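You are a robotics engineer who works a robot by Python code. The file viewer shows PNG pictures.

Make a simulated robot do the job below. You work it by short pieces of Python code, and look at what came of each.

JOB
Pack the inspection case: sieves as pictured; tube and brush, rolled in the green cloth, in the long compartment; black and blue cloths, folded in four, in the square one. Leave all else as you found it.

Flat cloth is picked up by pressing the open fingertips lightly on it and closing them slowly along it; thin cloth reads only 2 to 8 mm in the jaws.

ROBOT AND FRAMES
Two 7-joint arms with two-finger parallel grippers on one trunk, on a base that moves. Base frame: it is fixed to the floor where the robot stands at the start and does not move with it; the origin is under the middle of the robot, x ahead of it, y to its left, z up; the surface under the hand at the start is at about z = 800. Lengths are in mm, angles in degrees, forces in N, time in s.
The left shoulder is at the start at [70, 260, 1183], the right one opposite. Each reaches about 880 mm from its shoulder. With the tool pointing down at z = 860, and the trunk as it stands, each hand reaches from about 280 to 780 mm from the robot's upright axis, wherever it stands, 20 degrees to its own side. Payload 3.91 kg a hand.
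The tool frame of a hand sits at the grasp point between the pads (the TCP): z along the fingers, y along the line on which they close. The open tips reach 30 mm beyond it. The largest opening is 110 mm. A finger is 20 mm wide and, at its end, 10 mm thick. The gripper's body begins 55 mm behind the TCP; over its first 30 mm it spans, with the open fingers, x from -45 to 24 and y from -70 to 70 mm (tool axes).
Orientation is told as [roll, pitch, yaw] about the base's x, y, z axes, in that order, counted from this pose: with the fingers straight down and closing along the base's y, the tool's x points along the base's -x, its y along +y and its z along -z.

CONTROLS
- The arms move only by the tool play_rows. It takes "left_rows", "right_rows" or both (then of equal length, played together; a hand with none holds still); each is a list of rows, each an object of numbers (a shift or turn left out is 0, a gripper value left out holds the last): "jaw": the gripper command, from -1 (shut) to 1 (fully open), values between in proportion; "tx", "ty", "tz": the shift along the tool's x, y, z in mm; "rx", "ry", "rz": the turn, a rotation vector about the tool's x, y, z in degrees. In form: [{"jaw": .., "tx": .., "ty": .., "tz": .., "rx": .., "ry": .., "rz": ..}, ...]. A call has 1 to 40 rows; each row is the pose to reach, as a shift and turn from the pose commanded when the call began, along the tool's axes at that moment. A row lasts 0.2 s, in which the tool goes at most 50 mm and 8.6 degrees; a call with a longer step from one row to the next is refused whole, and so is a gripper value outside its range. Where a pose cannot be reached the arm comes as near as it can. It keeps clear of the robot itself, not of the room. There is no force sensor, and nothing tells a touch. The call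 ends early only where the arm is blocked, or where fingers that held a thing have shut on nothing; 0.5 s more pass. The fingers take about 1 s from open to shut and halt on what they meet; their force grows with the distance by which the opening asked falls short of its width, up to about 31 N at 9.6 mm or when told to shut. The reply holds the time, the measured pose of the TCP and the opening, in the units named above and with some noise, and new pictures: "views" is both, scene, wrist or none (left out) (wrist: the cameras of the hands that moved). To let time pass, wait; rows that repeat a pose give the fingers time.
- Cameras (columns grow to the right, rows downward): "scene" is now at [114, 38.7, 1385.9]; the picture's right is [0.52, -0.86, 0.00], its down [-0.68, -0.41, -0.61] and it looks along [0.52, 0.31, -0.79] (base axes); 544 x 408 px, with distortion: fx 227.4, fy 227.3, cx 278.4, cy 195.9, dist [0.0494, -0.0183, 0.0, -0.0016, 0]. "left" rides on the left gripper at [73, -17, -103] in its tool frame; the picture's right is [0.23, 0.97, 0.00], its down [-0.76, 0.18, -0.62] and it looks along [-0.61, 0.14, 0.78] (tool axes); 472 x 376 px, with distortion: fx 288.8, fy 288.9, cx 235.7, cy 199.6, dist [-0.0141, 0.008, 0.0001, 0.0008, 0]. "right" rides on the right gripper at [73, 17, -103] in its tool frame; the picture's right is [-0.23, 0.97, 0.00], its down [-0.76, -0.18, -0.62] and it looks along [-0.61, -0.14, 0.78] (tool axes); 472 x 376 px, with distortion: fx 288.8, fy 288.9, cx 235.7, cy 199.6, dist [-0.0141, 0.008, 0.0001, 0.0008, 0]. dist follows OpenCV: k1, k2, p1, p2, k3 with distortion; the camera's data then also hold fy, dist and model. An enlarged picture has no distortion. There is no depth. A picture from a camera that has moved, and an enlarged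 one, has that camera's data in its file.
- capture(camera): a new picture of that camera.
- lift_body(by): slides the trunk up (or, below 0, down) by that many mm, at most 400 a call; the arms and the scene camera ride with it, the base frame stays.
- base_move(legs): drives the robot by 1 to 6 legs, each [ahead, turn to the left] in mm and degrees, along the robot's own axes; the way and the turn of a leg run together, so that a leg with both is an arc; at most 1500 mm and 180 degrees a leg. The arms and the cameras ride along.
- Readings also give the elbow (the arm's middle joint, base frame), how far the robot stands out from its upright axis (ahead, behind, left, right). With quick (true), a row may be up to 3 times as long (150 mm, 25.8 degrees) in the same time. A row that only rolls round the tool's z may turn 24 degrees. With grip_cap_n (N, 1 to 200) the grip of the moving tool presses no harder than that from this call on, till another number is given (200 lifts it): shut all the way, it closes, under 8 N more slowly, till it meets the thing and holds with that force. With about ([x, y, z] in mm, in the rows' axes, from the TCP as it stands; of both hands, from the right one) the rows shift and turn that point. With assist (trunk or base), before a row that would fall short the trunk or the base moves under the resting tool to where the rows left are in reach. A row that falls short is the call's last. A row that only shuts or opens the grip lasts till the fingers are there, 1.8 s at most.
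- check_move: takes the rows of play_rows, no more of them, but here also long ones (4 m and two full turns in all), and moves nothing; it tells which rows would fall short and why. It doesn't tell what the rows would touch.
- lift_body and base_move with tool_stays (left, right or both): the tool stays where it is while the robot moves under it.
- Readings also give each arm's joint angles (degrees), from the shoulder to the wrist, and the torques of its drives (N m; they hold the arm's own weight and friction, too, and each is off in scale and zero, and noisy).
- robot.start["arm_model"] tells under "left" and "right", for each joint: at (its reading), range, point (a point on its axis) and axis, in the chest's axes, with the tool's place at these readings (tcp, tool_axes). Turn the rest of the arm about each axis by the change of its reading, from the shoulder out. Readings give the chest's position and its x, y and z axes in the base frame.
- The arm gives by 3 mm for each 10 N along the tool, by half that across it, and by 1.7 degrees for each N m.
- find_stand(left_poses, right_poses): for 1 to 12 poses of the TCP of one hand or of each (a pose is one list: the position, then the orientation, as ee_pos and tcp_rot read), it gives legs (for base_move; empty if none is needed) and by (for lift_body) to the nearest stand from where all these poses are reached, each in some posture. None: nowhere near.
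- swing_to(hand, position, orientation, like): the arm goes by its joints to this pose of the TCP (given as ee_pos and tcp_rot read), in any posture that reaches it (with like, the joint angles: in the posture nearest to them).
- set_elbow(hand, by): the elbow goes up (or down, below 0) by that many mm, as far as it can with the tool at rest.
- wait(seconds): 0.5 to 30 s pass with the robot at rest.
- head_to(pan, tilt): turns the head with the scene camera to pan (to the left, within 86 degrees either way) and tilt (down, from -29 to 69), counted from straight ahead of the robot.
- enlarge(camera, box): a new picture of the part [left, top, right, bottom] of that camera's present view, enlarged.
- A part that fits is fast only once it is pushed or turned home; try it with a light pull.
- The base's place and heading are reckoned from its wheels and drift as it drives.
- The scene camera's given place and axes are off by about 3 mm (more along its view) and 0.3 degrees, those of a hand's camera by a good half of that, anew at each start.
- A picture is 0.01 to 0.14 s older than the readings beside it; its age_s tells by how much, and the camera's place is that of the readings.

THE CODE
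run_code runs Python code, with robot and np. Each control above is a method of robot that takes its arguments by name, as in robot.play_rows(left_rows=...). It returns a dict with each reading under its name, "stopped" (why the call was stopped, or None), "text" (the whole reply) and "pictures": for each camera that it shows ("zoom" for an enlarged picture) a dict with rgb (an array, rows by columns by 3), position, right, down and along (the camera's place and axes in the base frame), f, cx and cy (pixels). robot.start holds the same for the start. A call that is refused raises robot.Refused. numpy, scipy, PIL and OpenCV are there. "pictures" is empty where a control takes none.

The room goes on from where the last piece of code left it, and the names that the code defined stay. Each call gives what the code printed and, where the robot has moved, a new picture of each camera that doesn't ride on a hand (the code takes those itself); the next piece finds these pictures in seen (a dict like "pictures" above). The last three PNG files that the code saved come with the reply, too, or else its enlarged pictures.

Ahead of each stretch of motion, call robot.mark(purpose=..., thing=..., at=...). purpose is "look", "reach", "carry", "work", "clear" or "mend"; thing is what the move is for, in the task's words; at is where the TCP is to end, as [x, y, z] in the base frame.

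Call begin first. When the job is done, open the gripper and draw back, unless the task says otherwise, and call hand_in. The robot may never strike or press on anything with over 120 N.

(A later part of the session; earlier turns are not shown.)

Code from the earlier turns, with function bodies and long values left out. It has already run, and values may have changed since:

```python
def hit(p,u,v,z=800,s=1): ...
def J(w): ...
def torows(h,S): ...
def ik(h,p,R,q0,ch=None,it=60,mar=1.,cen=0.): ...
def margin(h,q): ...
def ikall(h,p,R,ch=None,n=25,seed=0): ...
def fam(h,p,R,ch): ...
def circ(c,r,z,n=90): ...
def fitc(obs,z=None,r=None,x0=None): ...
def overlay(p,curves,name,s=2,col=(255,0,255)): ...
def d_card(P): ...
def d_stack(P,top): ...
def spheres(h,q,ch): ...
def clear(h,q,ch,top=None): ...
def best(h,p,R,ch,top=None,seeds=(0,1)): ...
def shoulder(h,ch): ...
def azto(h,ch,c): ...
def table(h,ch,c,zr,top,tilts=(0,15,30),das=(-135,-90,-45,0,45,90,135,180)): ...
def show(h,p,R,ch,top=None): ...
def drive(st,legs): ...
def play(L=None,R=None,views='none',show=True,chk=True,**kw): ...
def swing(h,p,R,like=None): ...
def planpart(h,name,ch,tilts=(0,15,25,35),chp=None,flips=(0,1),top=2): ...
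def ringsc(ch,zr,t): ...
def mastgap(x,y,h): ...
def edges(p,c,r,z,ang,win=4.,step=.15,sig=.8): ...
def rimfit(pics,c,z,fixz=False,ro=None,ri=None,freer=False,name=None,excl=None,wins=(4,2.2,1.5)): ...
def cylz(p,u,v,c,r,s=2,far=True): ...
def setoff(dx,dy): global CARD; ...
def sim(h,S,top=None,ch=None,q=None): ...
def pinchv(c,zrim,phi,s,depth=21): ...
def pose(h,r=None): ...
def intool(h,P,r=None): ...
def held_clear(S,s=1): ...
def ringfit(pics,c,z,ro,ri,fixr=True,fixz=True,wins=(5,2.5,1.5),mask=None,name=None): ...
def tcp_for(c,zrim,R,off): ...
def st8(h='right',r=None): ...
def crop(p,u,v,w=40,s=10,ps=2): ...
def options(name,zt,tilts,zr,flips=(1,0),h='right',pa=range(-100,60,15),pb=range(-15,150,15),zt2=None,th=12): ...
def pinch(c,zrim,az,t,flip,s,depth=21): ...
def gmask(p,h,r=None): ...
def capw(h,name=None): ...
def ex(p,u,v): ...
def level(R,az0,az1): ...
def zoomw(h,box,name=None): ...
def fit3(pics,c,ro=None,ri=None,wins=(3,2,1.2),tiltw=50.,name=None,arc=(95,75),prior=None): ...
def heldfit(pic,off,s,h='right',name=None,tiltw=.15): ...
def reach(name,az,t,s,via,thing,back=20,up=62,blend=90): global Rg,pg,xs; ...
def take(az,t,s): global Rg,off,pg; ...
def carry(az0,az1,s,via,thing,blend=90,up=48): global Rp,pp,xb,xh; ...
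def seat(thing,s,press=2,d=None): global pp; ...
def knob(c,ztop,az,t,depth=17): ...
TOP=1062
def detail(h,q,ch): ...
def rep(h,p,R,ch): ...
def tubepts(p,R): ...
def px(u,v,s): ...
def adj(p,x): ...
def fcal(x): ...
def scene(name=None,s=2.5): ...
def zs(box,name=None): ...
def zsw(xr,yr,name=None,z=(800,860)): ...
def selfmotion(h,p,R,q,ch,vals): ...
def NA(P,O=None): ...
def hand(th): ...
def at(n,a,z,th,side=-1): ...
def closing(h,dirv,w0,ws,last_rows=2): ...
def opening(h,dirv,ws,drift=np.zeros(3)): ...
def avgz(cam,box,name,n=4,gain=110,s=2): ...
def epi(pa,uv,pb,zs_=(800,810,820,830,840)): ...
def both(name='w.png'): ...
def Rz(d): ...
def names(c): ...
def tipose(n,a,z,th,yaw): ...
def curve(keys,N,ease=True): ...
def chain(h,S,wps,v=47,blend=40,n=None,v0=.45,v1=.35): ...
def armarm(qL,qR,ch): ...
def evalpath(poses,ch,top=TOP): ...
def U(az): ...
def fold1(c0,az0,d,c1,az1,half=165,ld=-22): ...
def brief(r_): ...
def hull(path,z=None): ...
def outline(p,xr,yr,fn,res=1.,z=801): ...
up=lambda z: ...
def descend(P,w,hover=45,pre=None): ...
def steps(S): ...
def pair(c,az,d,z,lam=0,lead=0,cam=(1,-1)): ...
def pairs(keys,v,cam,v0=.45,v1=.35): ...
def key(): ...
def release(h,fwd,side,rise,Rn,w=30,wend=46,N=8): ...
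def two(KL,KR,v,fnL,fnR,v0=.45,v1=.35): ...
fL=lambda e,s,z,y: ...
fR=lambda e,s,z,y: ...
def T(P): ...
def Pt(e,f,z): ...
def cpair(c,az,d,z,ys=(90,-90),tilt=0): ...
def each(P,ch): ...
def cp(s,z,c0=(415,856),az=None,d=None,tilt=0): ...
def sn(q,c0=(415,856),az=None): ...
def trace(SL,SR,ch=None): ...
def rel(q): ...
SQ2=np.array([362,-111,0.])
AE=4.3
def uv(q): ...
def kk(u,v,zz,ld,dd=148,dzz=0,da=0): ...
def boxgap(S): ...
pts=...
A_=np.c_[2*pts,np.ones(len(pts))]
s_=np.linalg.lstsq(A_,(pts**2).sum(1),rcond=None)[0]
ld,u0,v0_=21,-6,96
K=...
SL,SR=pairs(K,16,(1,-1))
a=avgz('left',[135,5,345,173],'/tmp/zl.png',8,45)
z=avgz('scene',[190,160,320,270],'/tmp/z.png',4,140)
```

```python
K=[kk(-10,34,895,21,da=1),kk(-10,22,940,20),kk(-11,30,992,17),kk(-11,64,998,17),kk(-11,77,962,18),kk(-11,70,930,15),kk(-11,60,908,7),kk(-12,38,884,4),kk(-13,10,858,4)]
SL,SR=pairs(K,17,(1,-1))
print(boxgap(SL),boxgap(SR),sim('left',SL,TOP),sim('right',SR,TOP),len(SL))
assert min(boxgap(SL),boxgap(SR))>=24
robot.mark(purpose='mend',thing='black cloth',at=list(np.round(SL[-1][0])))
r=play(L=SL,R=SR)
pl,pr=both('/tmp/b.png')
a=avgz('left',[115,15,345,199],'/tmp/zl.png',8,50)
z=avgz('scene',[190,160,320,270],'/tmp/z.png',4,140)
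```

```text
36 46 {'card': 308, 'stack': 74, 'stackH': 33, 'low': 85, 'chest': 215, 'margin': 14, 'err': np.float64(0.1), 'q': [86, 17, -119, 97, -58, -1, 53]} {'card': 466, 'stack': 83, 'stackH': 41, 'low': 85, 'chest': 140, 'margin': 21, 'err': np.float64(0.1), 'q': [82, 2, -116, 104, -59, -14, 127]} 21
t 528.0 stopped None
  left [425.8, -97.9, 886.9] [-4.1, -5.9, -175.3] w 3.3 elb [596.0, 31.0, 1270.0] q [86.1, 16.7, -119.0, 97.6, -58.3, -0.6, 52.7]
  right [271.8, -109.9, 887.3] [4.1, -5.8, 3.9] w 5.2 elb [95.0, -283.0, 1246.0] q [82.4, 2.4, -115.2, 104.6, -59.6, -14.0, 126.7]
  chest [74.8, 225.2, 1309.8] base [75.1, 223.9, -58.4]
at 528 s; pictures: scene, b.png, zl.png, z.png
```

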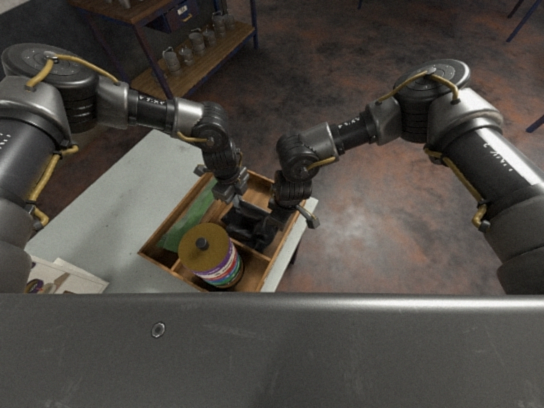

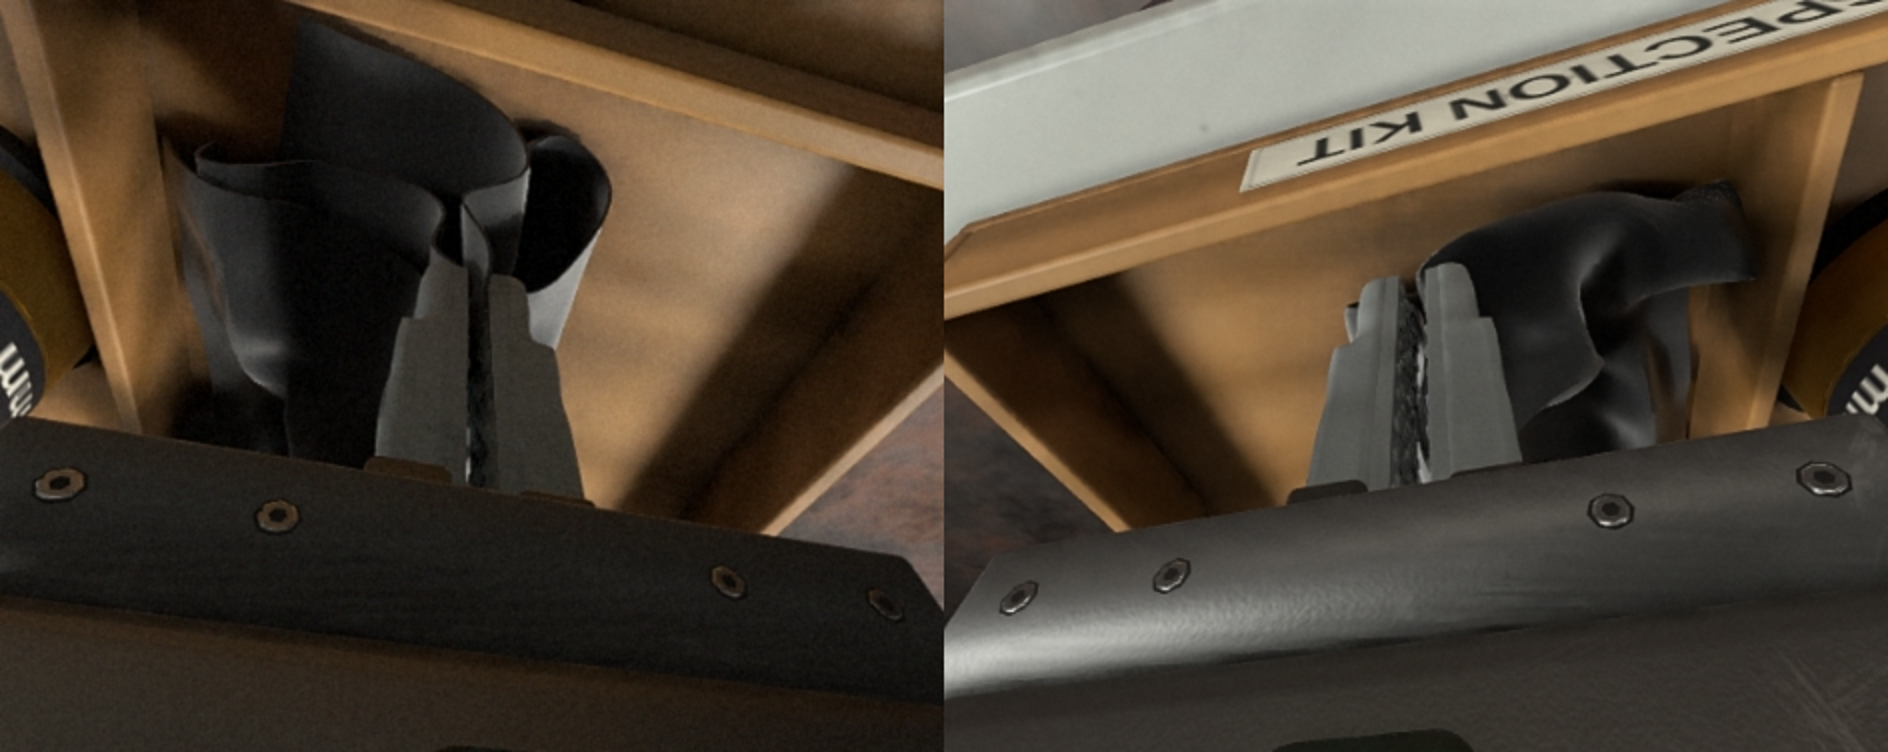

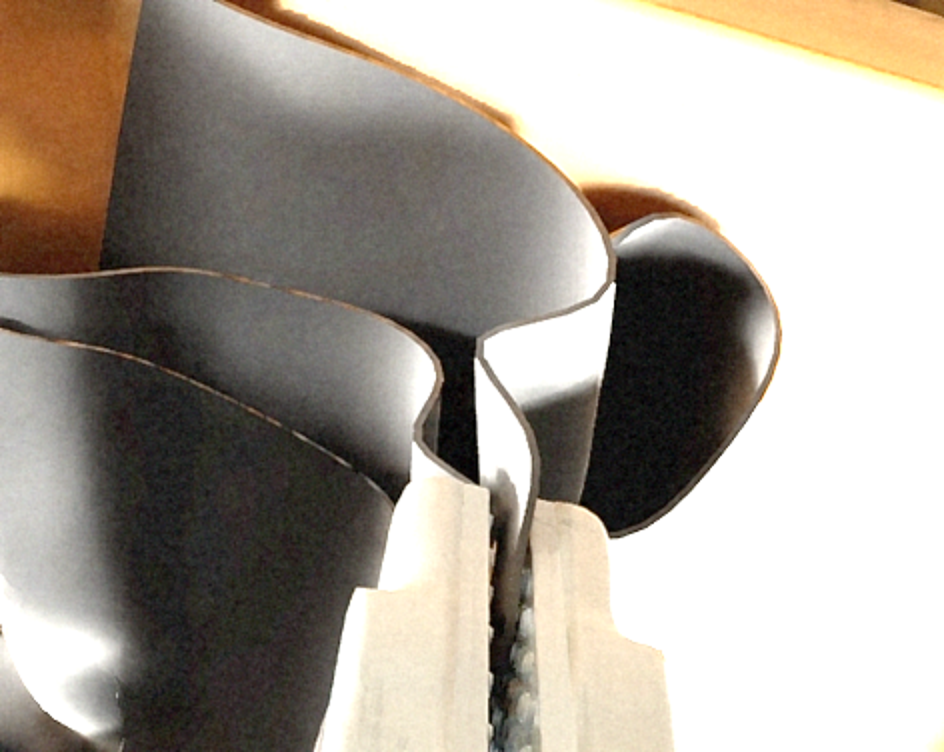

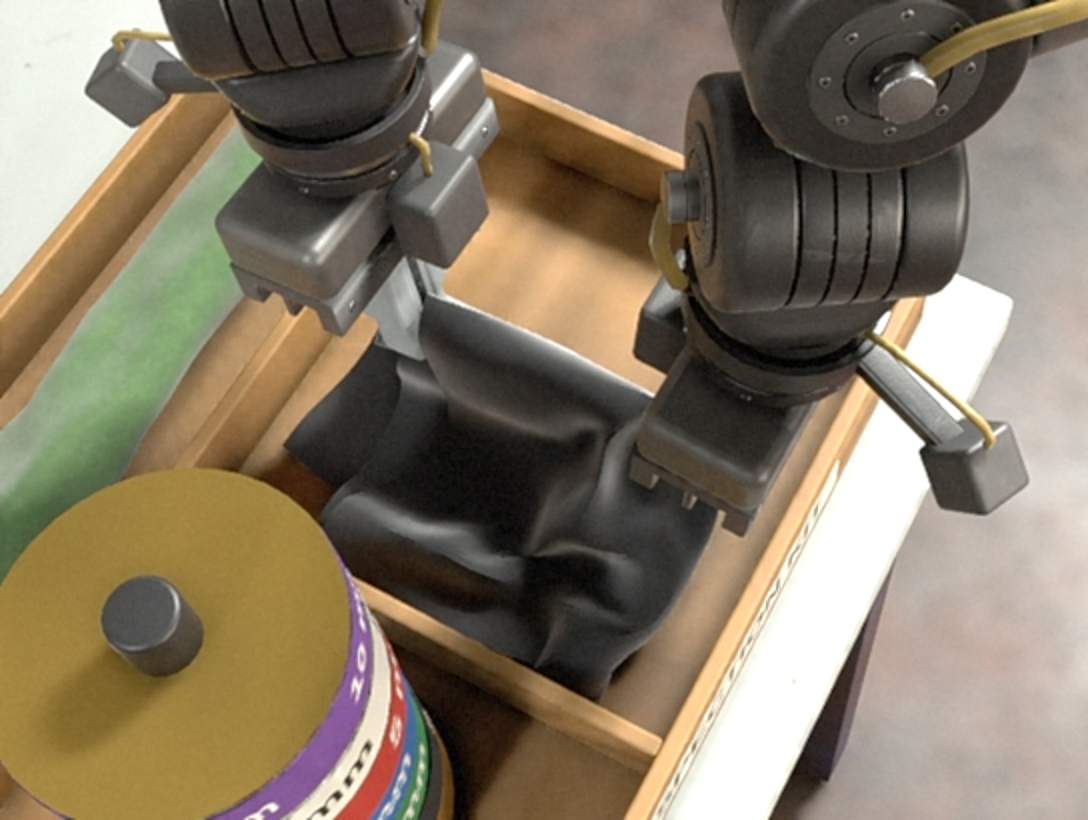

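```python
K=[kk(-13,10,858,4),kk(-13,-14,835,4),kk(-13,-36,821,5),kk(-13,-52,818,8)]
SL,SR=pairs(K,14,(1,-1))
robot.mark(purpose='carry',thing='black cloth',at=list(np.round(SL[-1][0])))
r=play(L=SL,R=SR)
pl,pr=both('/tmp/b.png')
a=avgz('left',[60,30,345,257],'/tmp/zl.png',8,55)
z=avgz('scene',[190,160,320,270],'/tmp/z.png',4,140)
```

```text
t 530.3 stopped None
  left [430.5, -161.7, 847.1] [-7.9, -5.9, -175.1] w 3.3 elb [537.0, -11.0, 1239.0] q [81.6, 5.6, -121.7, 71.0, -58.5, 11.7, 41.3]
  right [276.9, -173.2, 848.6] [8.2, -5.8, 3.7] w 3.7 elb [67.0, -295.0, 1228.0] q [79.7, 6.8, -118.0, 90.4, -52.4, -4.8, 109.6]
  chest [74.3, 225.6, 1310.3] base [75.1, 223.9, -58.4]
at 530 s; pictures: scene, b.png, zl.png, z.png
```

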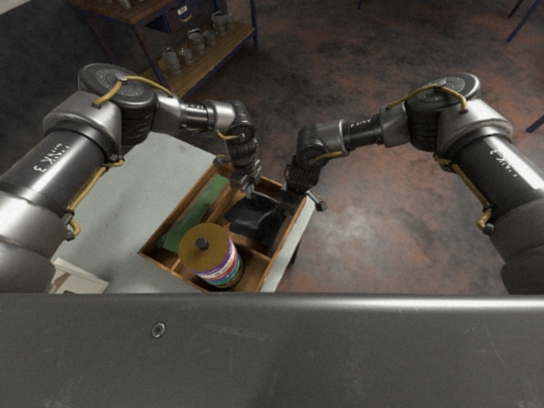

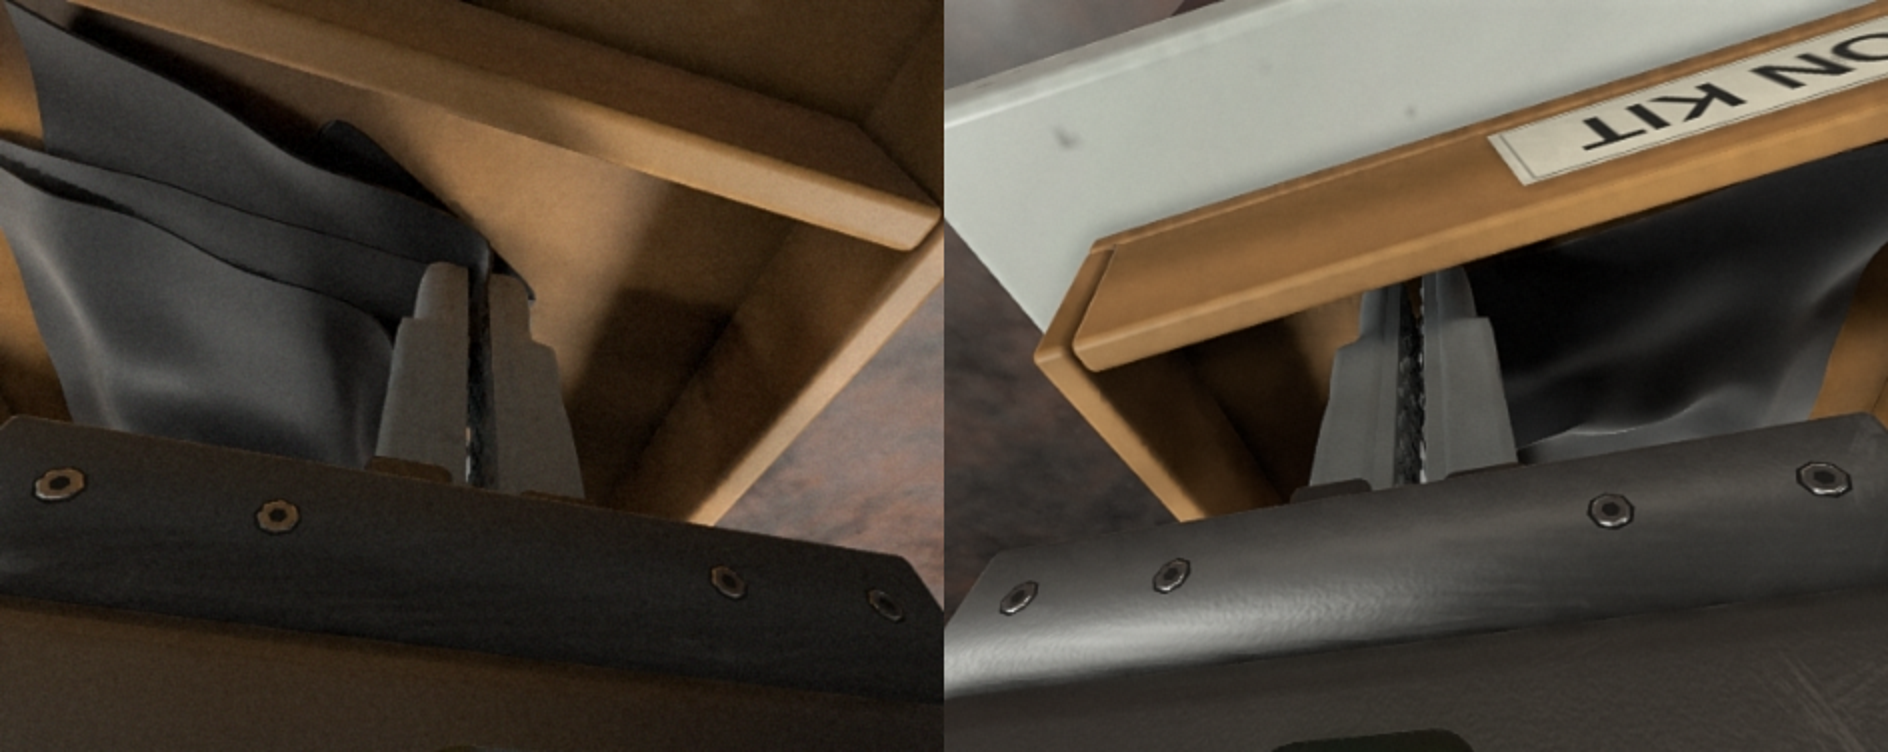

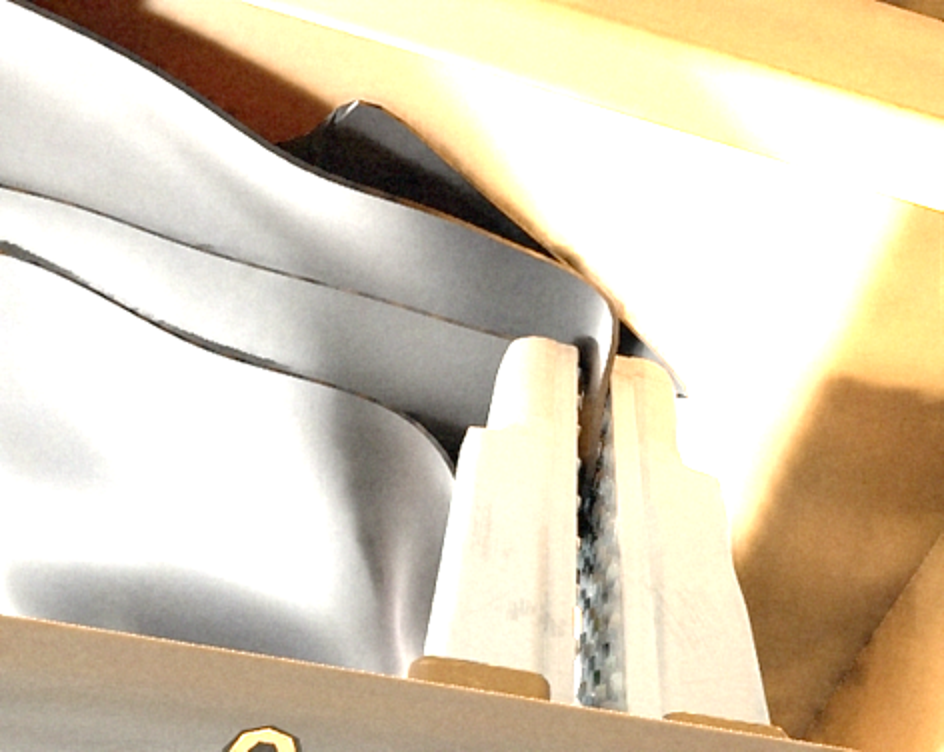

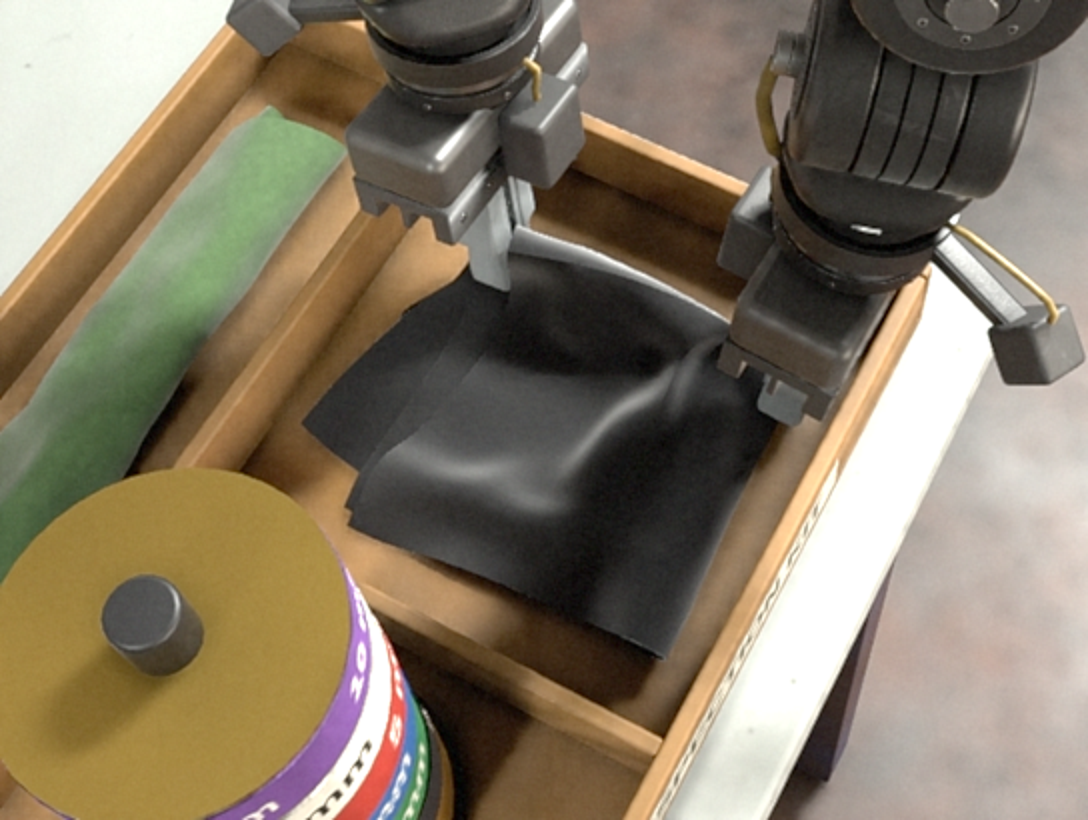

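```python
a=avgz('left',[140,40,240,120],'/tmp/zl.png',10,30)
print('TR',uv(hit(pl,338,121,811,2)),uv(hit(pl,305,143,810,2)))
for nm,(u,v) in dict(LR=(303,425),LL=(345,505),TL=(350,524),fL=(662,658)).items(): print(nm,uv(hit(z,u,v,812,2)))
z2=avgz('scene',[220,185,280,230],'/tmp/z.png',8,70)
```

```text
TR [ 95. -12. 811.] [ 87.  -4. 810.]
LR [100.  60. 812.]
LL [ 63.  83. 812.]
TL [ 56.  90. 812.]
fL [-91.  79. 812.]
at 530 s; pictures: zl.png, z.png
```

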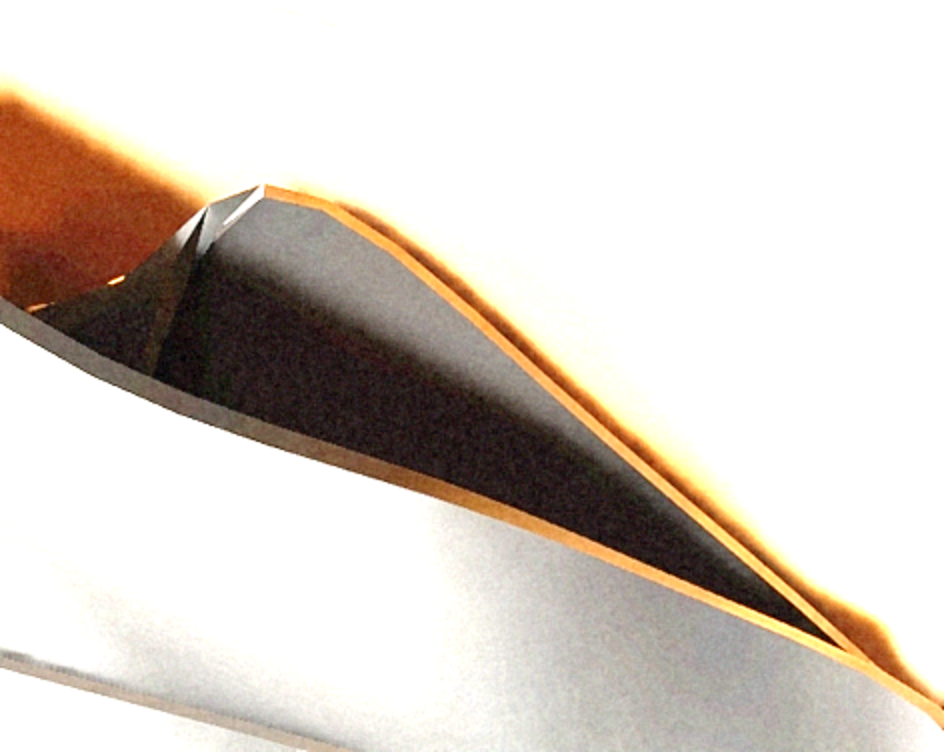

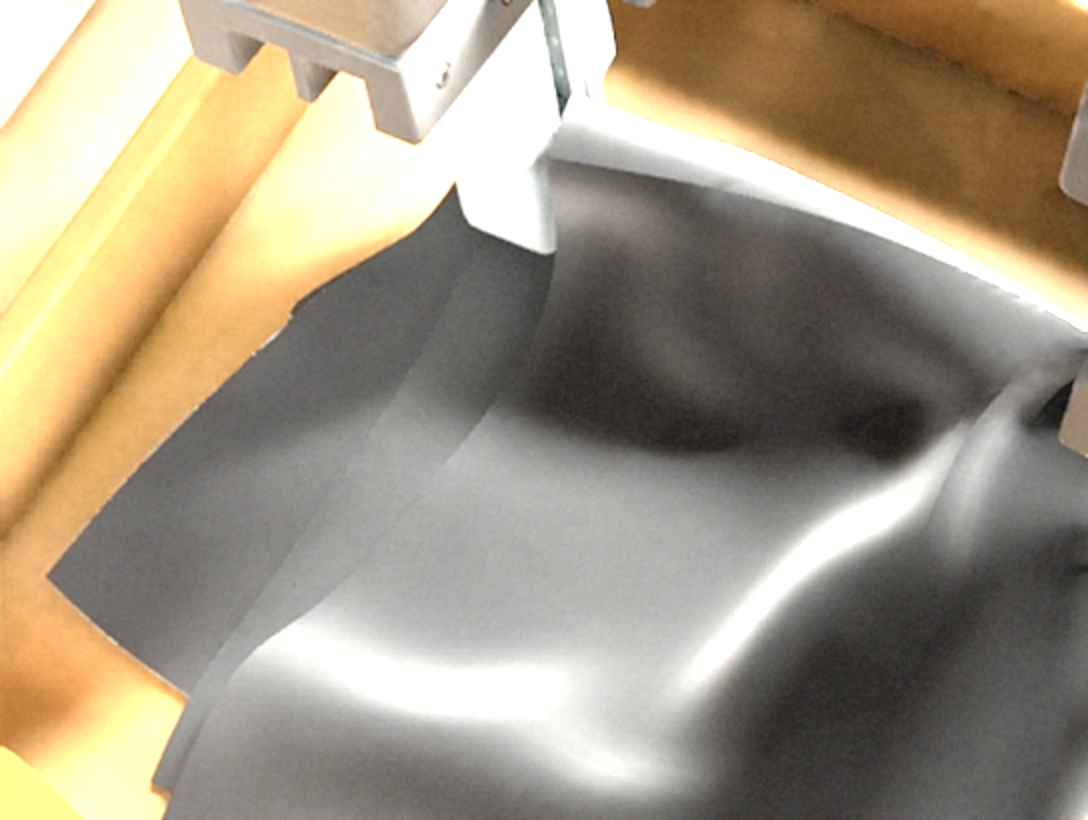

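```python
K1=[kk(-13,-52,818,8),kk(-13,-54,860,4),kk(-12,-62,940,0),kk(-10,-100,1002,-4),kk(-8,-160,998,-8),kk(-8,-176,950,-10)]
K2=[kk(-8,-176,950,-10),kk(-8,-125,932,-12),kk(-8,-70,905,-12),kk(-8,-20,864,-9),kk(-8,18,834,-5),kk(-8,46,821,-2)]
S1=pairs(K1,26,(1,-1)); S2=pairs(K2,16,(1,-1))
SL,SR=S1[0]+S2[0],S1[1]+S2[1]
print(boxgap(SL),boxgap(SR),sim('left',SL,TOP),sim('right',SR,TOP),len(S1[0]),len(S2[0]))
print(min(o[0] for o in trace(SL,SR)))
print(robot.check_move(left_rows=torows('left',SL),right_rows=torows('right',SR))['text'])
```

```text
37 44 {'card': 266, 'stack': 60, 'stackH': 32, 'low': 51, 'chest': 215, 'margin': 20, 'err': np.float64(0.2), 'q': [81, 23, -121, 105, -52, -14, 51]} {'card': 432, 'stack': 67, 'stackH': 38, 'low': 51, 'chest': 135, 'margin': 17, 'err': np.float64(0.1), 'q': [78, -6, -120, 103, -62, -24, 134]} 14 18
76
every row is in reach
at 530 s; pictures: scene
```

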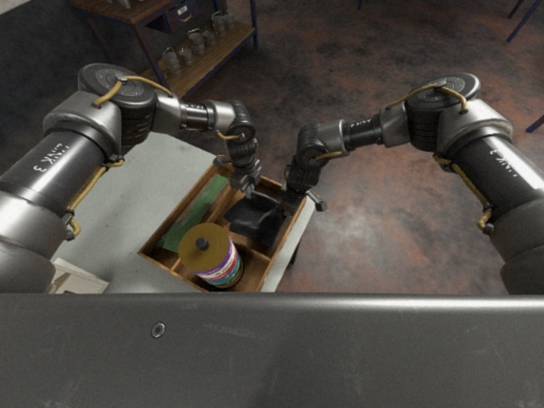

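```python
SL,SR=pairs(K1[:4],24,(1,-1),.45,.6)
robot.mark(purpose='mend',thing='black cloth',at=list(np.round(SL[-1][0])))
r=play(L=SL,R=SR)
pl,pr=both('/tmp/b.png')
z=avgz('scene',[205,140,335,250],'/tmp/z.png',4,140)
```

```text
t 532.8 stopped None
  left [437.5, -203.7, 1031.3] [3.8, -6.0, -176.2] w 3.3 elb [574.0, 14.0, 1368.0] q [100.5, 12.7, -112.4, 89.0, -63.0, 11.6, 50.0]
  right [283.1, -215.5, 1031.7] [-3.9, -6.1, 4.8] w 3.3 elb [58.0, -304.0, 1373.0] q [101.0, 9.0, -109.5, 106.3, -67.1, -1.0, 123.5]
  chest [74.6, 225.3, 1311.1] base [75.1, 223.9, -58.4]
at 534 s; pictures: scene, b.png, z.png
```

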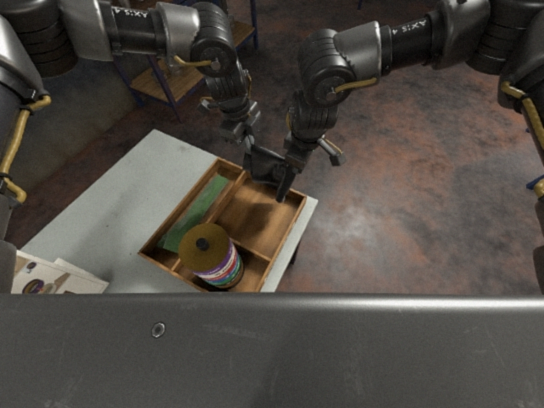

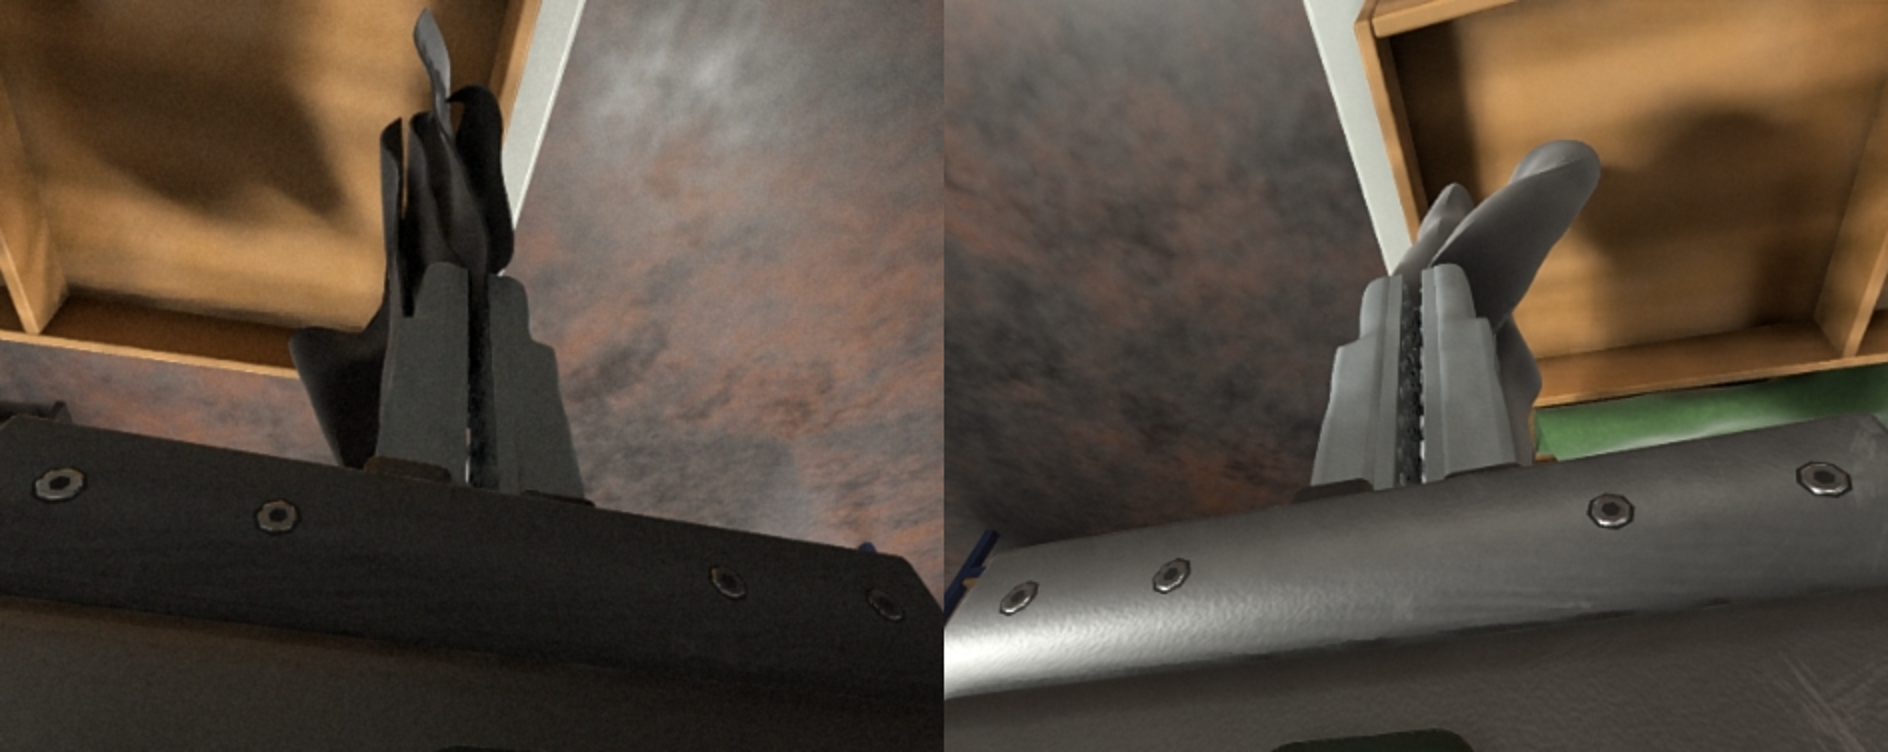

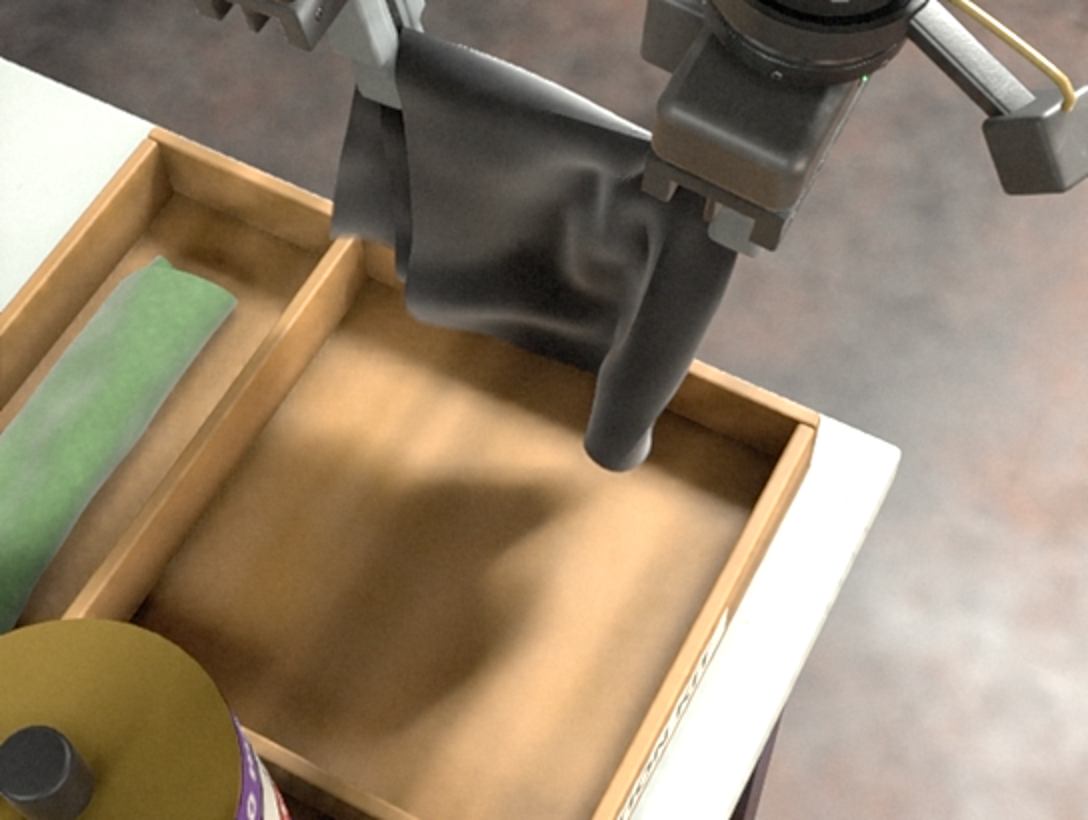

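```python
K1=[kk(-10,-100,1002,-4),kk(-9,-170,1000,-9),kk(-8,-200,978,-12),kk(-8,-192,948,-12),kk(-8,-135,932,-12),kk(-8,-75,908,-12),kk(-8,-30,874,-10)]
SL,SR=pairs(K1,17,(1,-1))
print(sim('left',SL,TOP),sim('right',SR,TOP))
robot.mark(purpose='carry',thing='black cloth',at=list(np.round(SL[-1][0])))
r=play(L=SL,R=SR)
pl,pr=both('/tmp/b.png')
z=avgz('scene',[205,140,335,250],'/tmp/z.png',4,140)
```

```text
{'card': 299, 'stack': 102, 'stackH': 87, 'low': 94, 'chest': 267, 'margin': 21, 'err': np.float64(0.1), 'q': [87, 21, -118, 103, -51, -13, 51]} {'card': 483, 'stack': 108, 'stackH': 91, 'low': 94, 'chest': 186, 'margin': 17, 'err': np.float64(0.1), 'q': [86, -3, -118, 106, -67, -22, 134]}
t 539.0 stopped None
  left [434.0, -130.5, 903.0] [9.9, -6.2, -176.9] w 3.3 elb [615.0, 50.0, 1278.0] q [87.0, 20.9, -118.4, 102.4, -50.5, -12.6, 50.1]
  right [279.5, -142.3, 903.4] [-10.2, -5.7, 5.5] w 3.3 elb [126.0, -265.0, 1275.0] q [86.7, -3.2, -118.9, 105.6, -66.0, -22.0, 134.5]
  chest [74.6, 225.2, 1311.7] base [75.1, 223.9, -58.4]
at 539 s; pictures: scene, b.png, z.png
```

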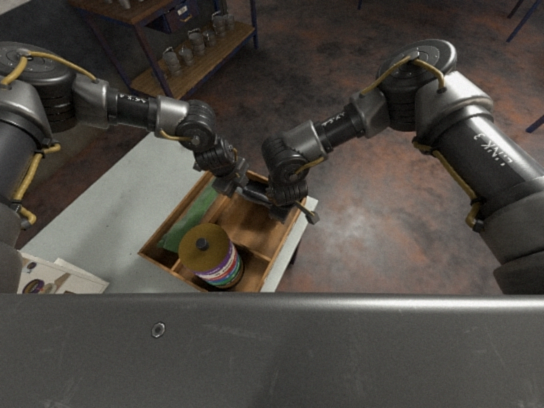

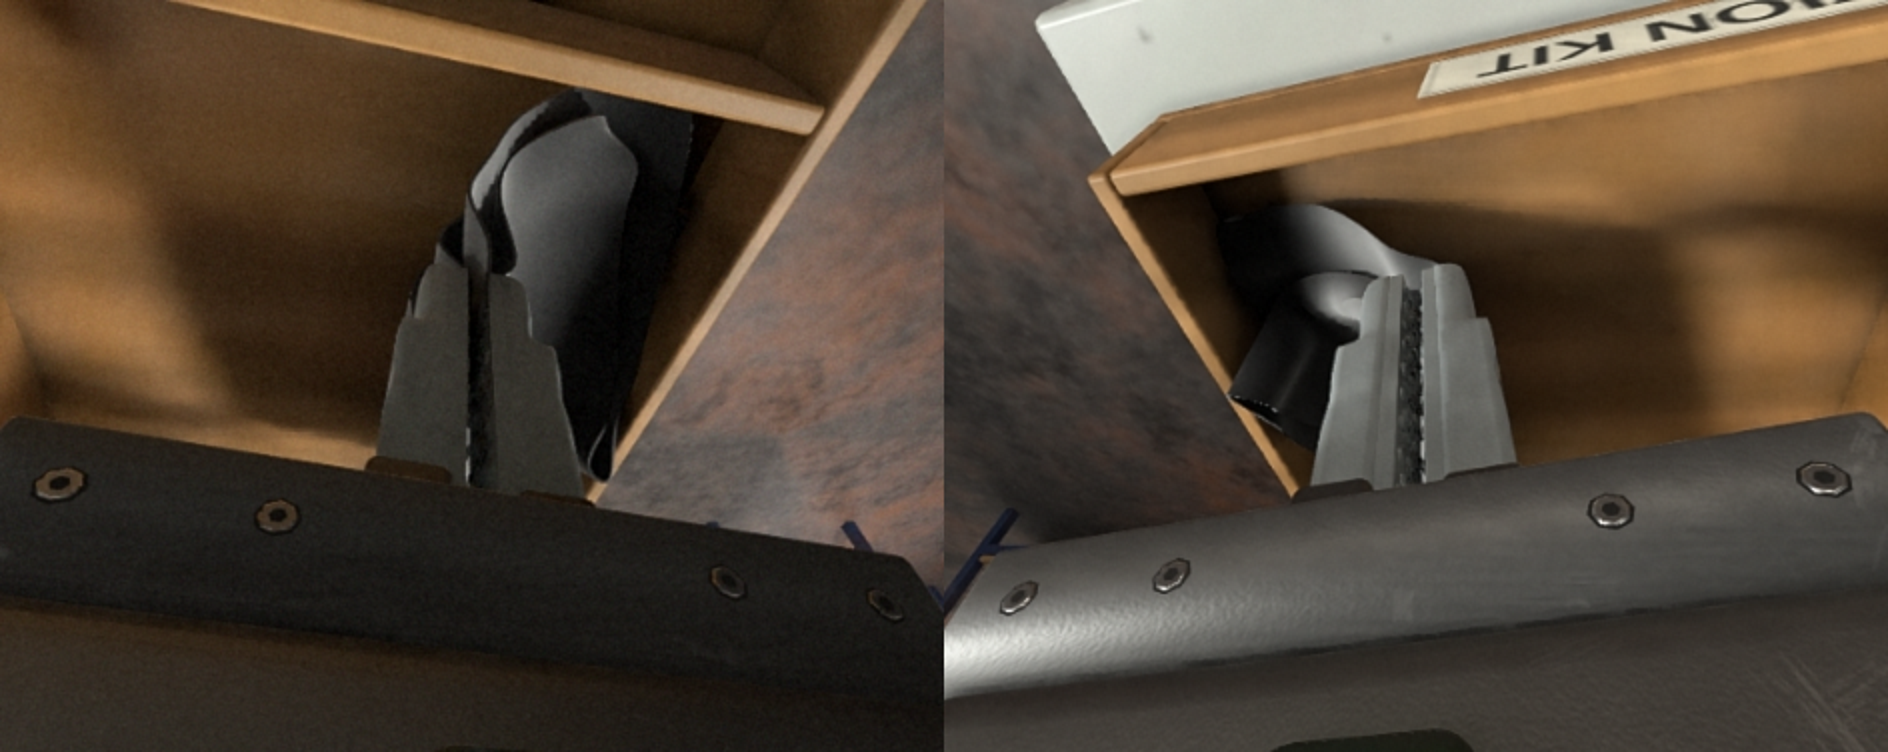

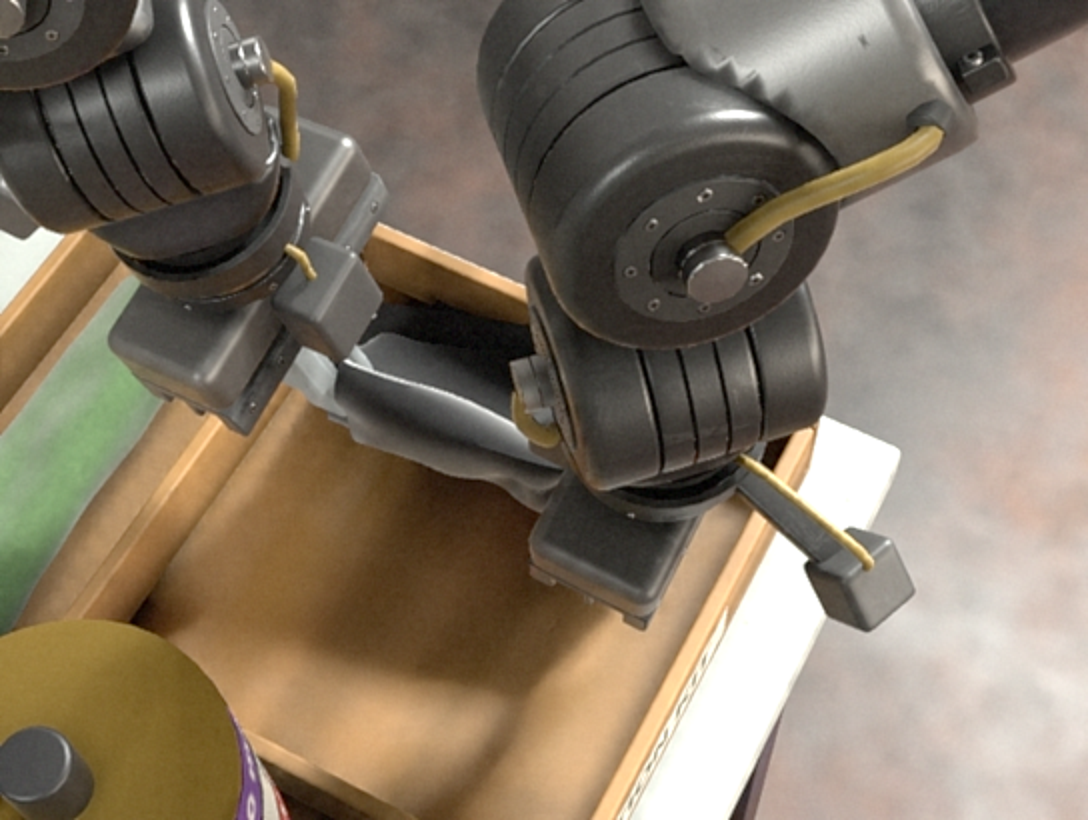

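```python
print('fL edge',uv(hit(pr,1290-944,205,815,2)),'LR',uv(hit(pl,692,115,810,2)))
K2=[kk(-8,-30,874,-10),kk(-9,-8,846,-7),kk(-10,16,828,-4),kk(-10,47,821,-3)]
SL,SR=pairs(K2,14,(1,-1))
print(boxgap(SL),boxgap(SR))
robot.mark(purpose='carry',thing='black cloth',at=list(np.round(SL[-1][0])))
r=play(L=SL,R=SR)
pl,pr=both('/tmp/b.png')
z=avgz('scene',[195,160,325,270],'/tmp/z.png',4,140)
```

```text
fL edge [-87. -83. 815.] LR [ 104. -106.  810.]
34 44
t 541.2 stopped None
  left [425.5, -57.8, 850.4] [3.1, -5.9, -176.0] w 3.3 elb [620.0, 63.0, 1241.0] q [81.6, 22.5, -122.4, 106.6, -50.5, -16.0, 52.1]
  right [272.0, -69.8, 851.1] [-3.0, -5.9, 4.5] w 3.7 elb [138.0, -242.0, 1219.0] q [78.2, -6.6, -120.3, 103.8, -62.3, -24.5, 135.8]
  chest [74.6, 225.2, 1310.4] base [75.1, 223.9, -58.4]
at 541 s; pictures: scene, b.png, z.png
```

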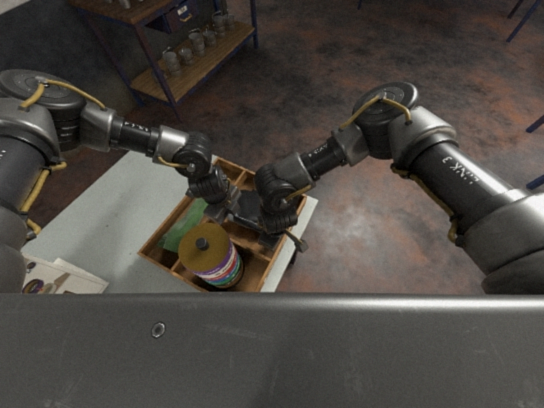

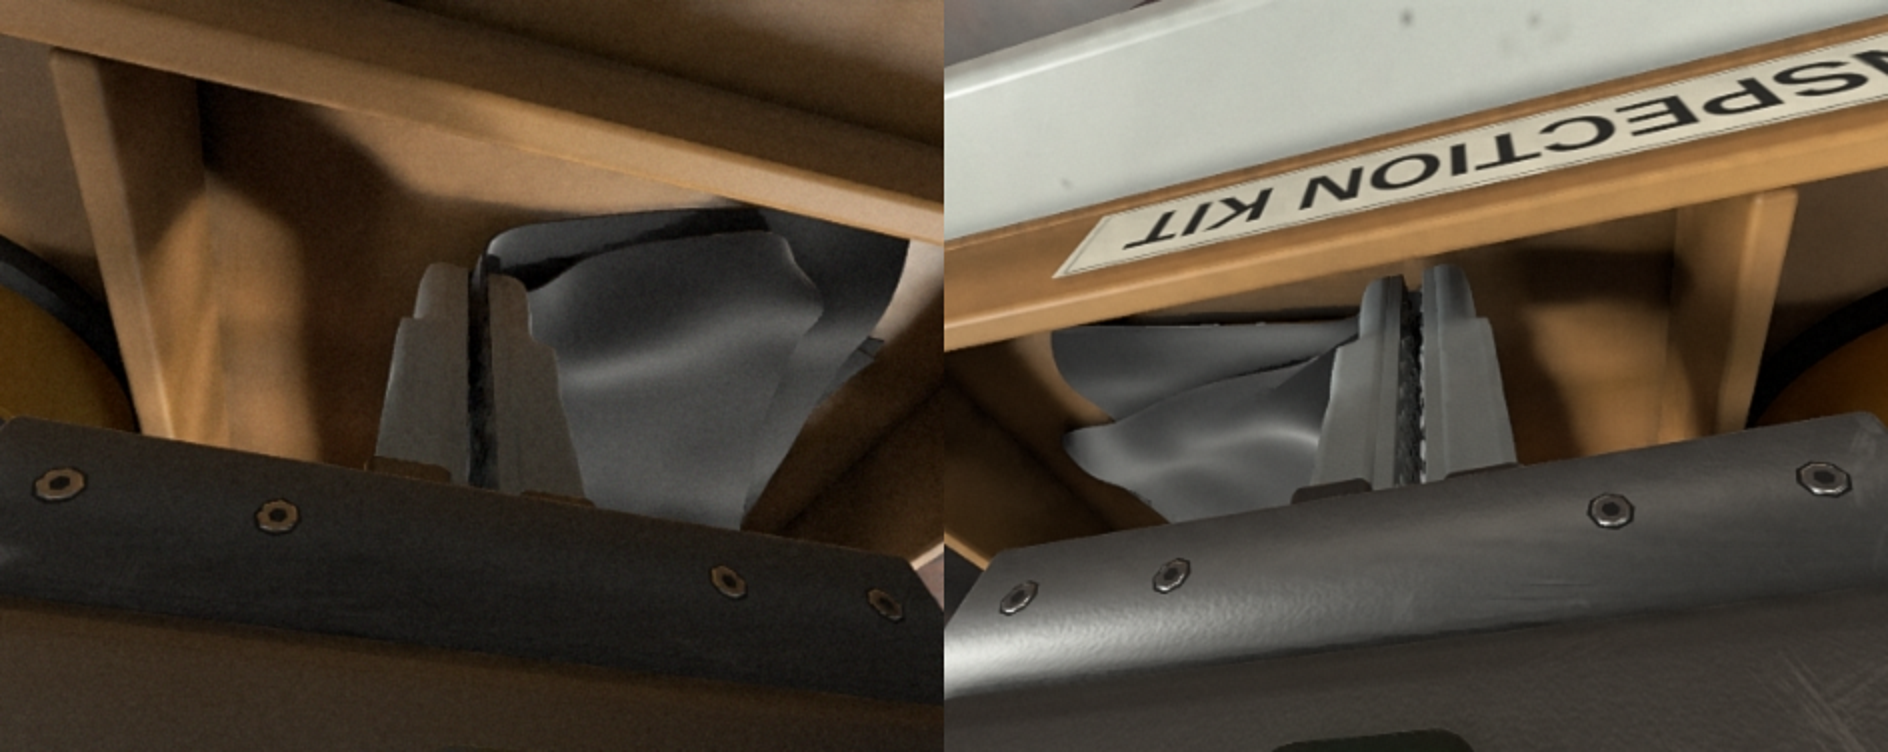

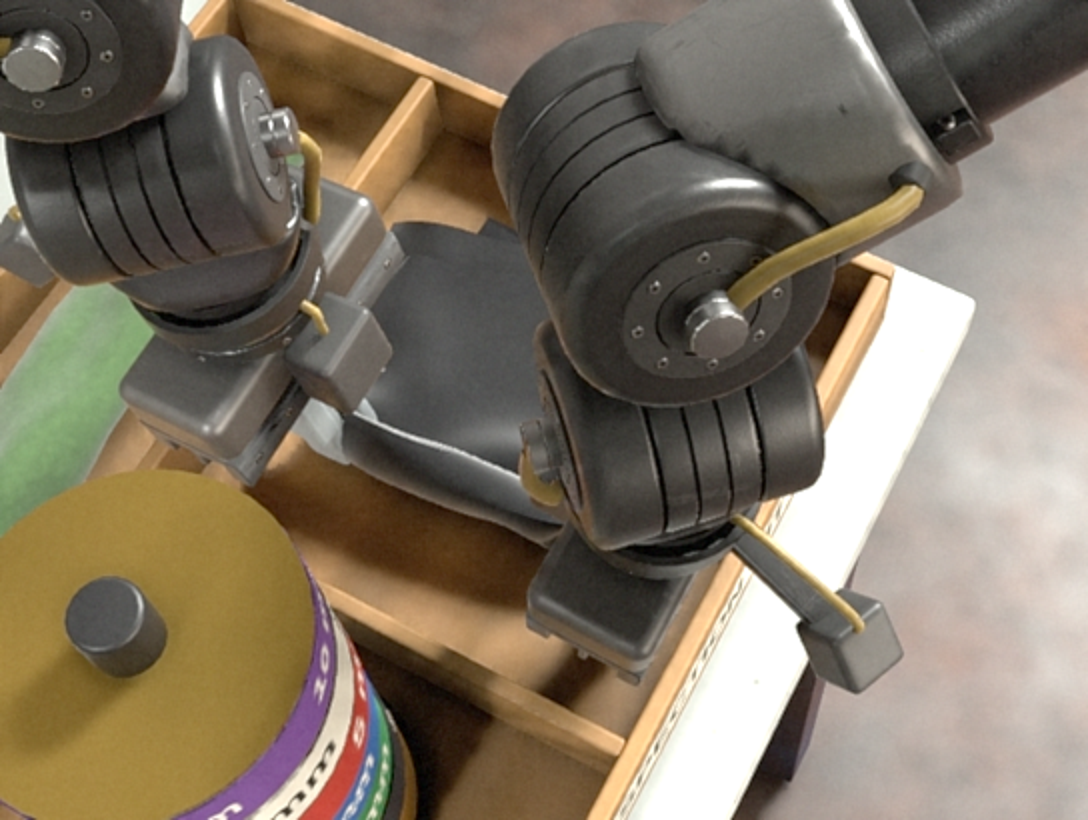

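```python
seq=[(48,821,-3,13),(52,821,-3,22),(56,823,-1,30),(62,832,2,32),(68,848,6,32),(70,868,9,32),(62,892,10,36),(44,915,8,40),(24,930,5,44),(12,935,4,46)]
SL,SR=[],[]
for v_,z_,ld,w in seq:
    A_,B_=pair((SQ2+U(AE)*-10+U(AE+90)*v_),AE,148,z_,6,ld,(1,-1)); SL.append(A_+(J(w),)); SR.append(B_+(J(w),))
print(boxgap(SL),boxgap(SR),sim('left',SL,TOP)['stackH'],sim('right',SR,TOP)['stackH'])
assert min(boxgap(SL),boxgap(SR))>=25
robot.mark(purpose='clear',thing='black cloth',at=list(np.round(SL[-1][0])))
r=play(L=SL,R=SR)
pl,pr=both('/tmp/b.png')
z=avgz('scene',[195,160,325,270],'/tmp/z.png',4,140)
```

```text
28 38 23 32
t 544.0 stopped None
  left [429.0, -95.7, 964.3] [-3.9, -5.9, -175.1] w 44.4 elb [606.0, 39.0, 1332.0] q [95.5, 18.9, -117.1, 105.9, -61.3, 4.7, 58.6]
  right [275.5, -107.5, 964.3] [4.0, -6.1, 3.7] w 46.6 elb [97.0, -288.0, 1307.0] q [91.0, 2.7, -109.9, 112.2, -64.0, -8.0, 134.8]
  chest [74.7, 225.6, 1310.9] base [75.1, 223.9, -58.4]
at 544 s; pictures: scene, b.png, z.png
```

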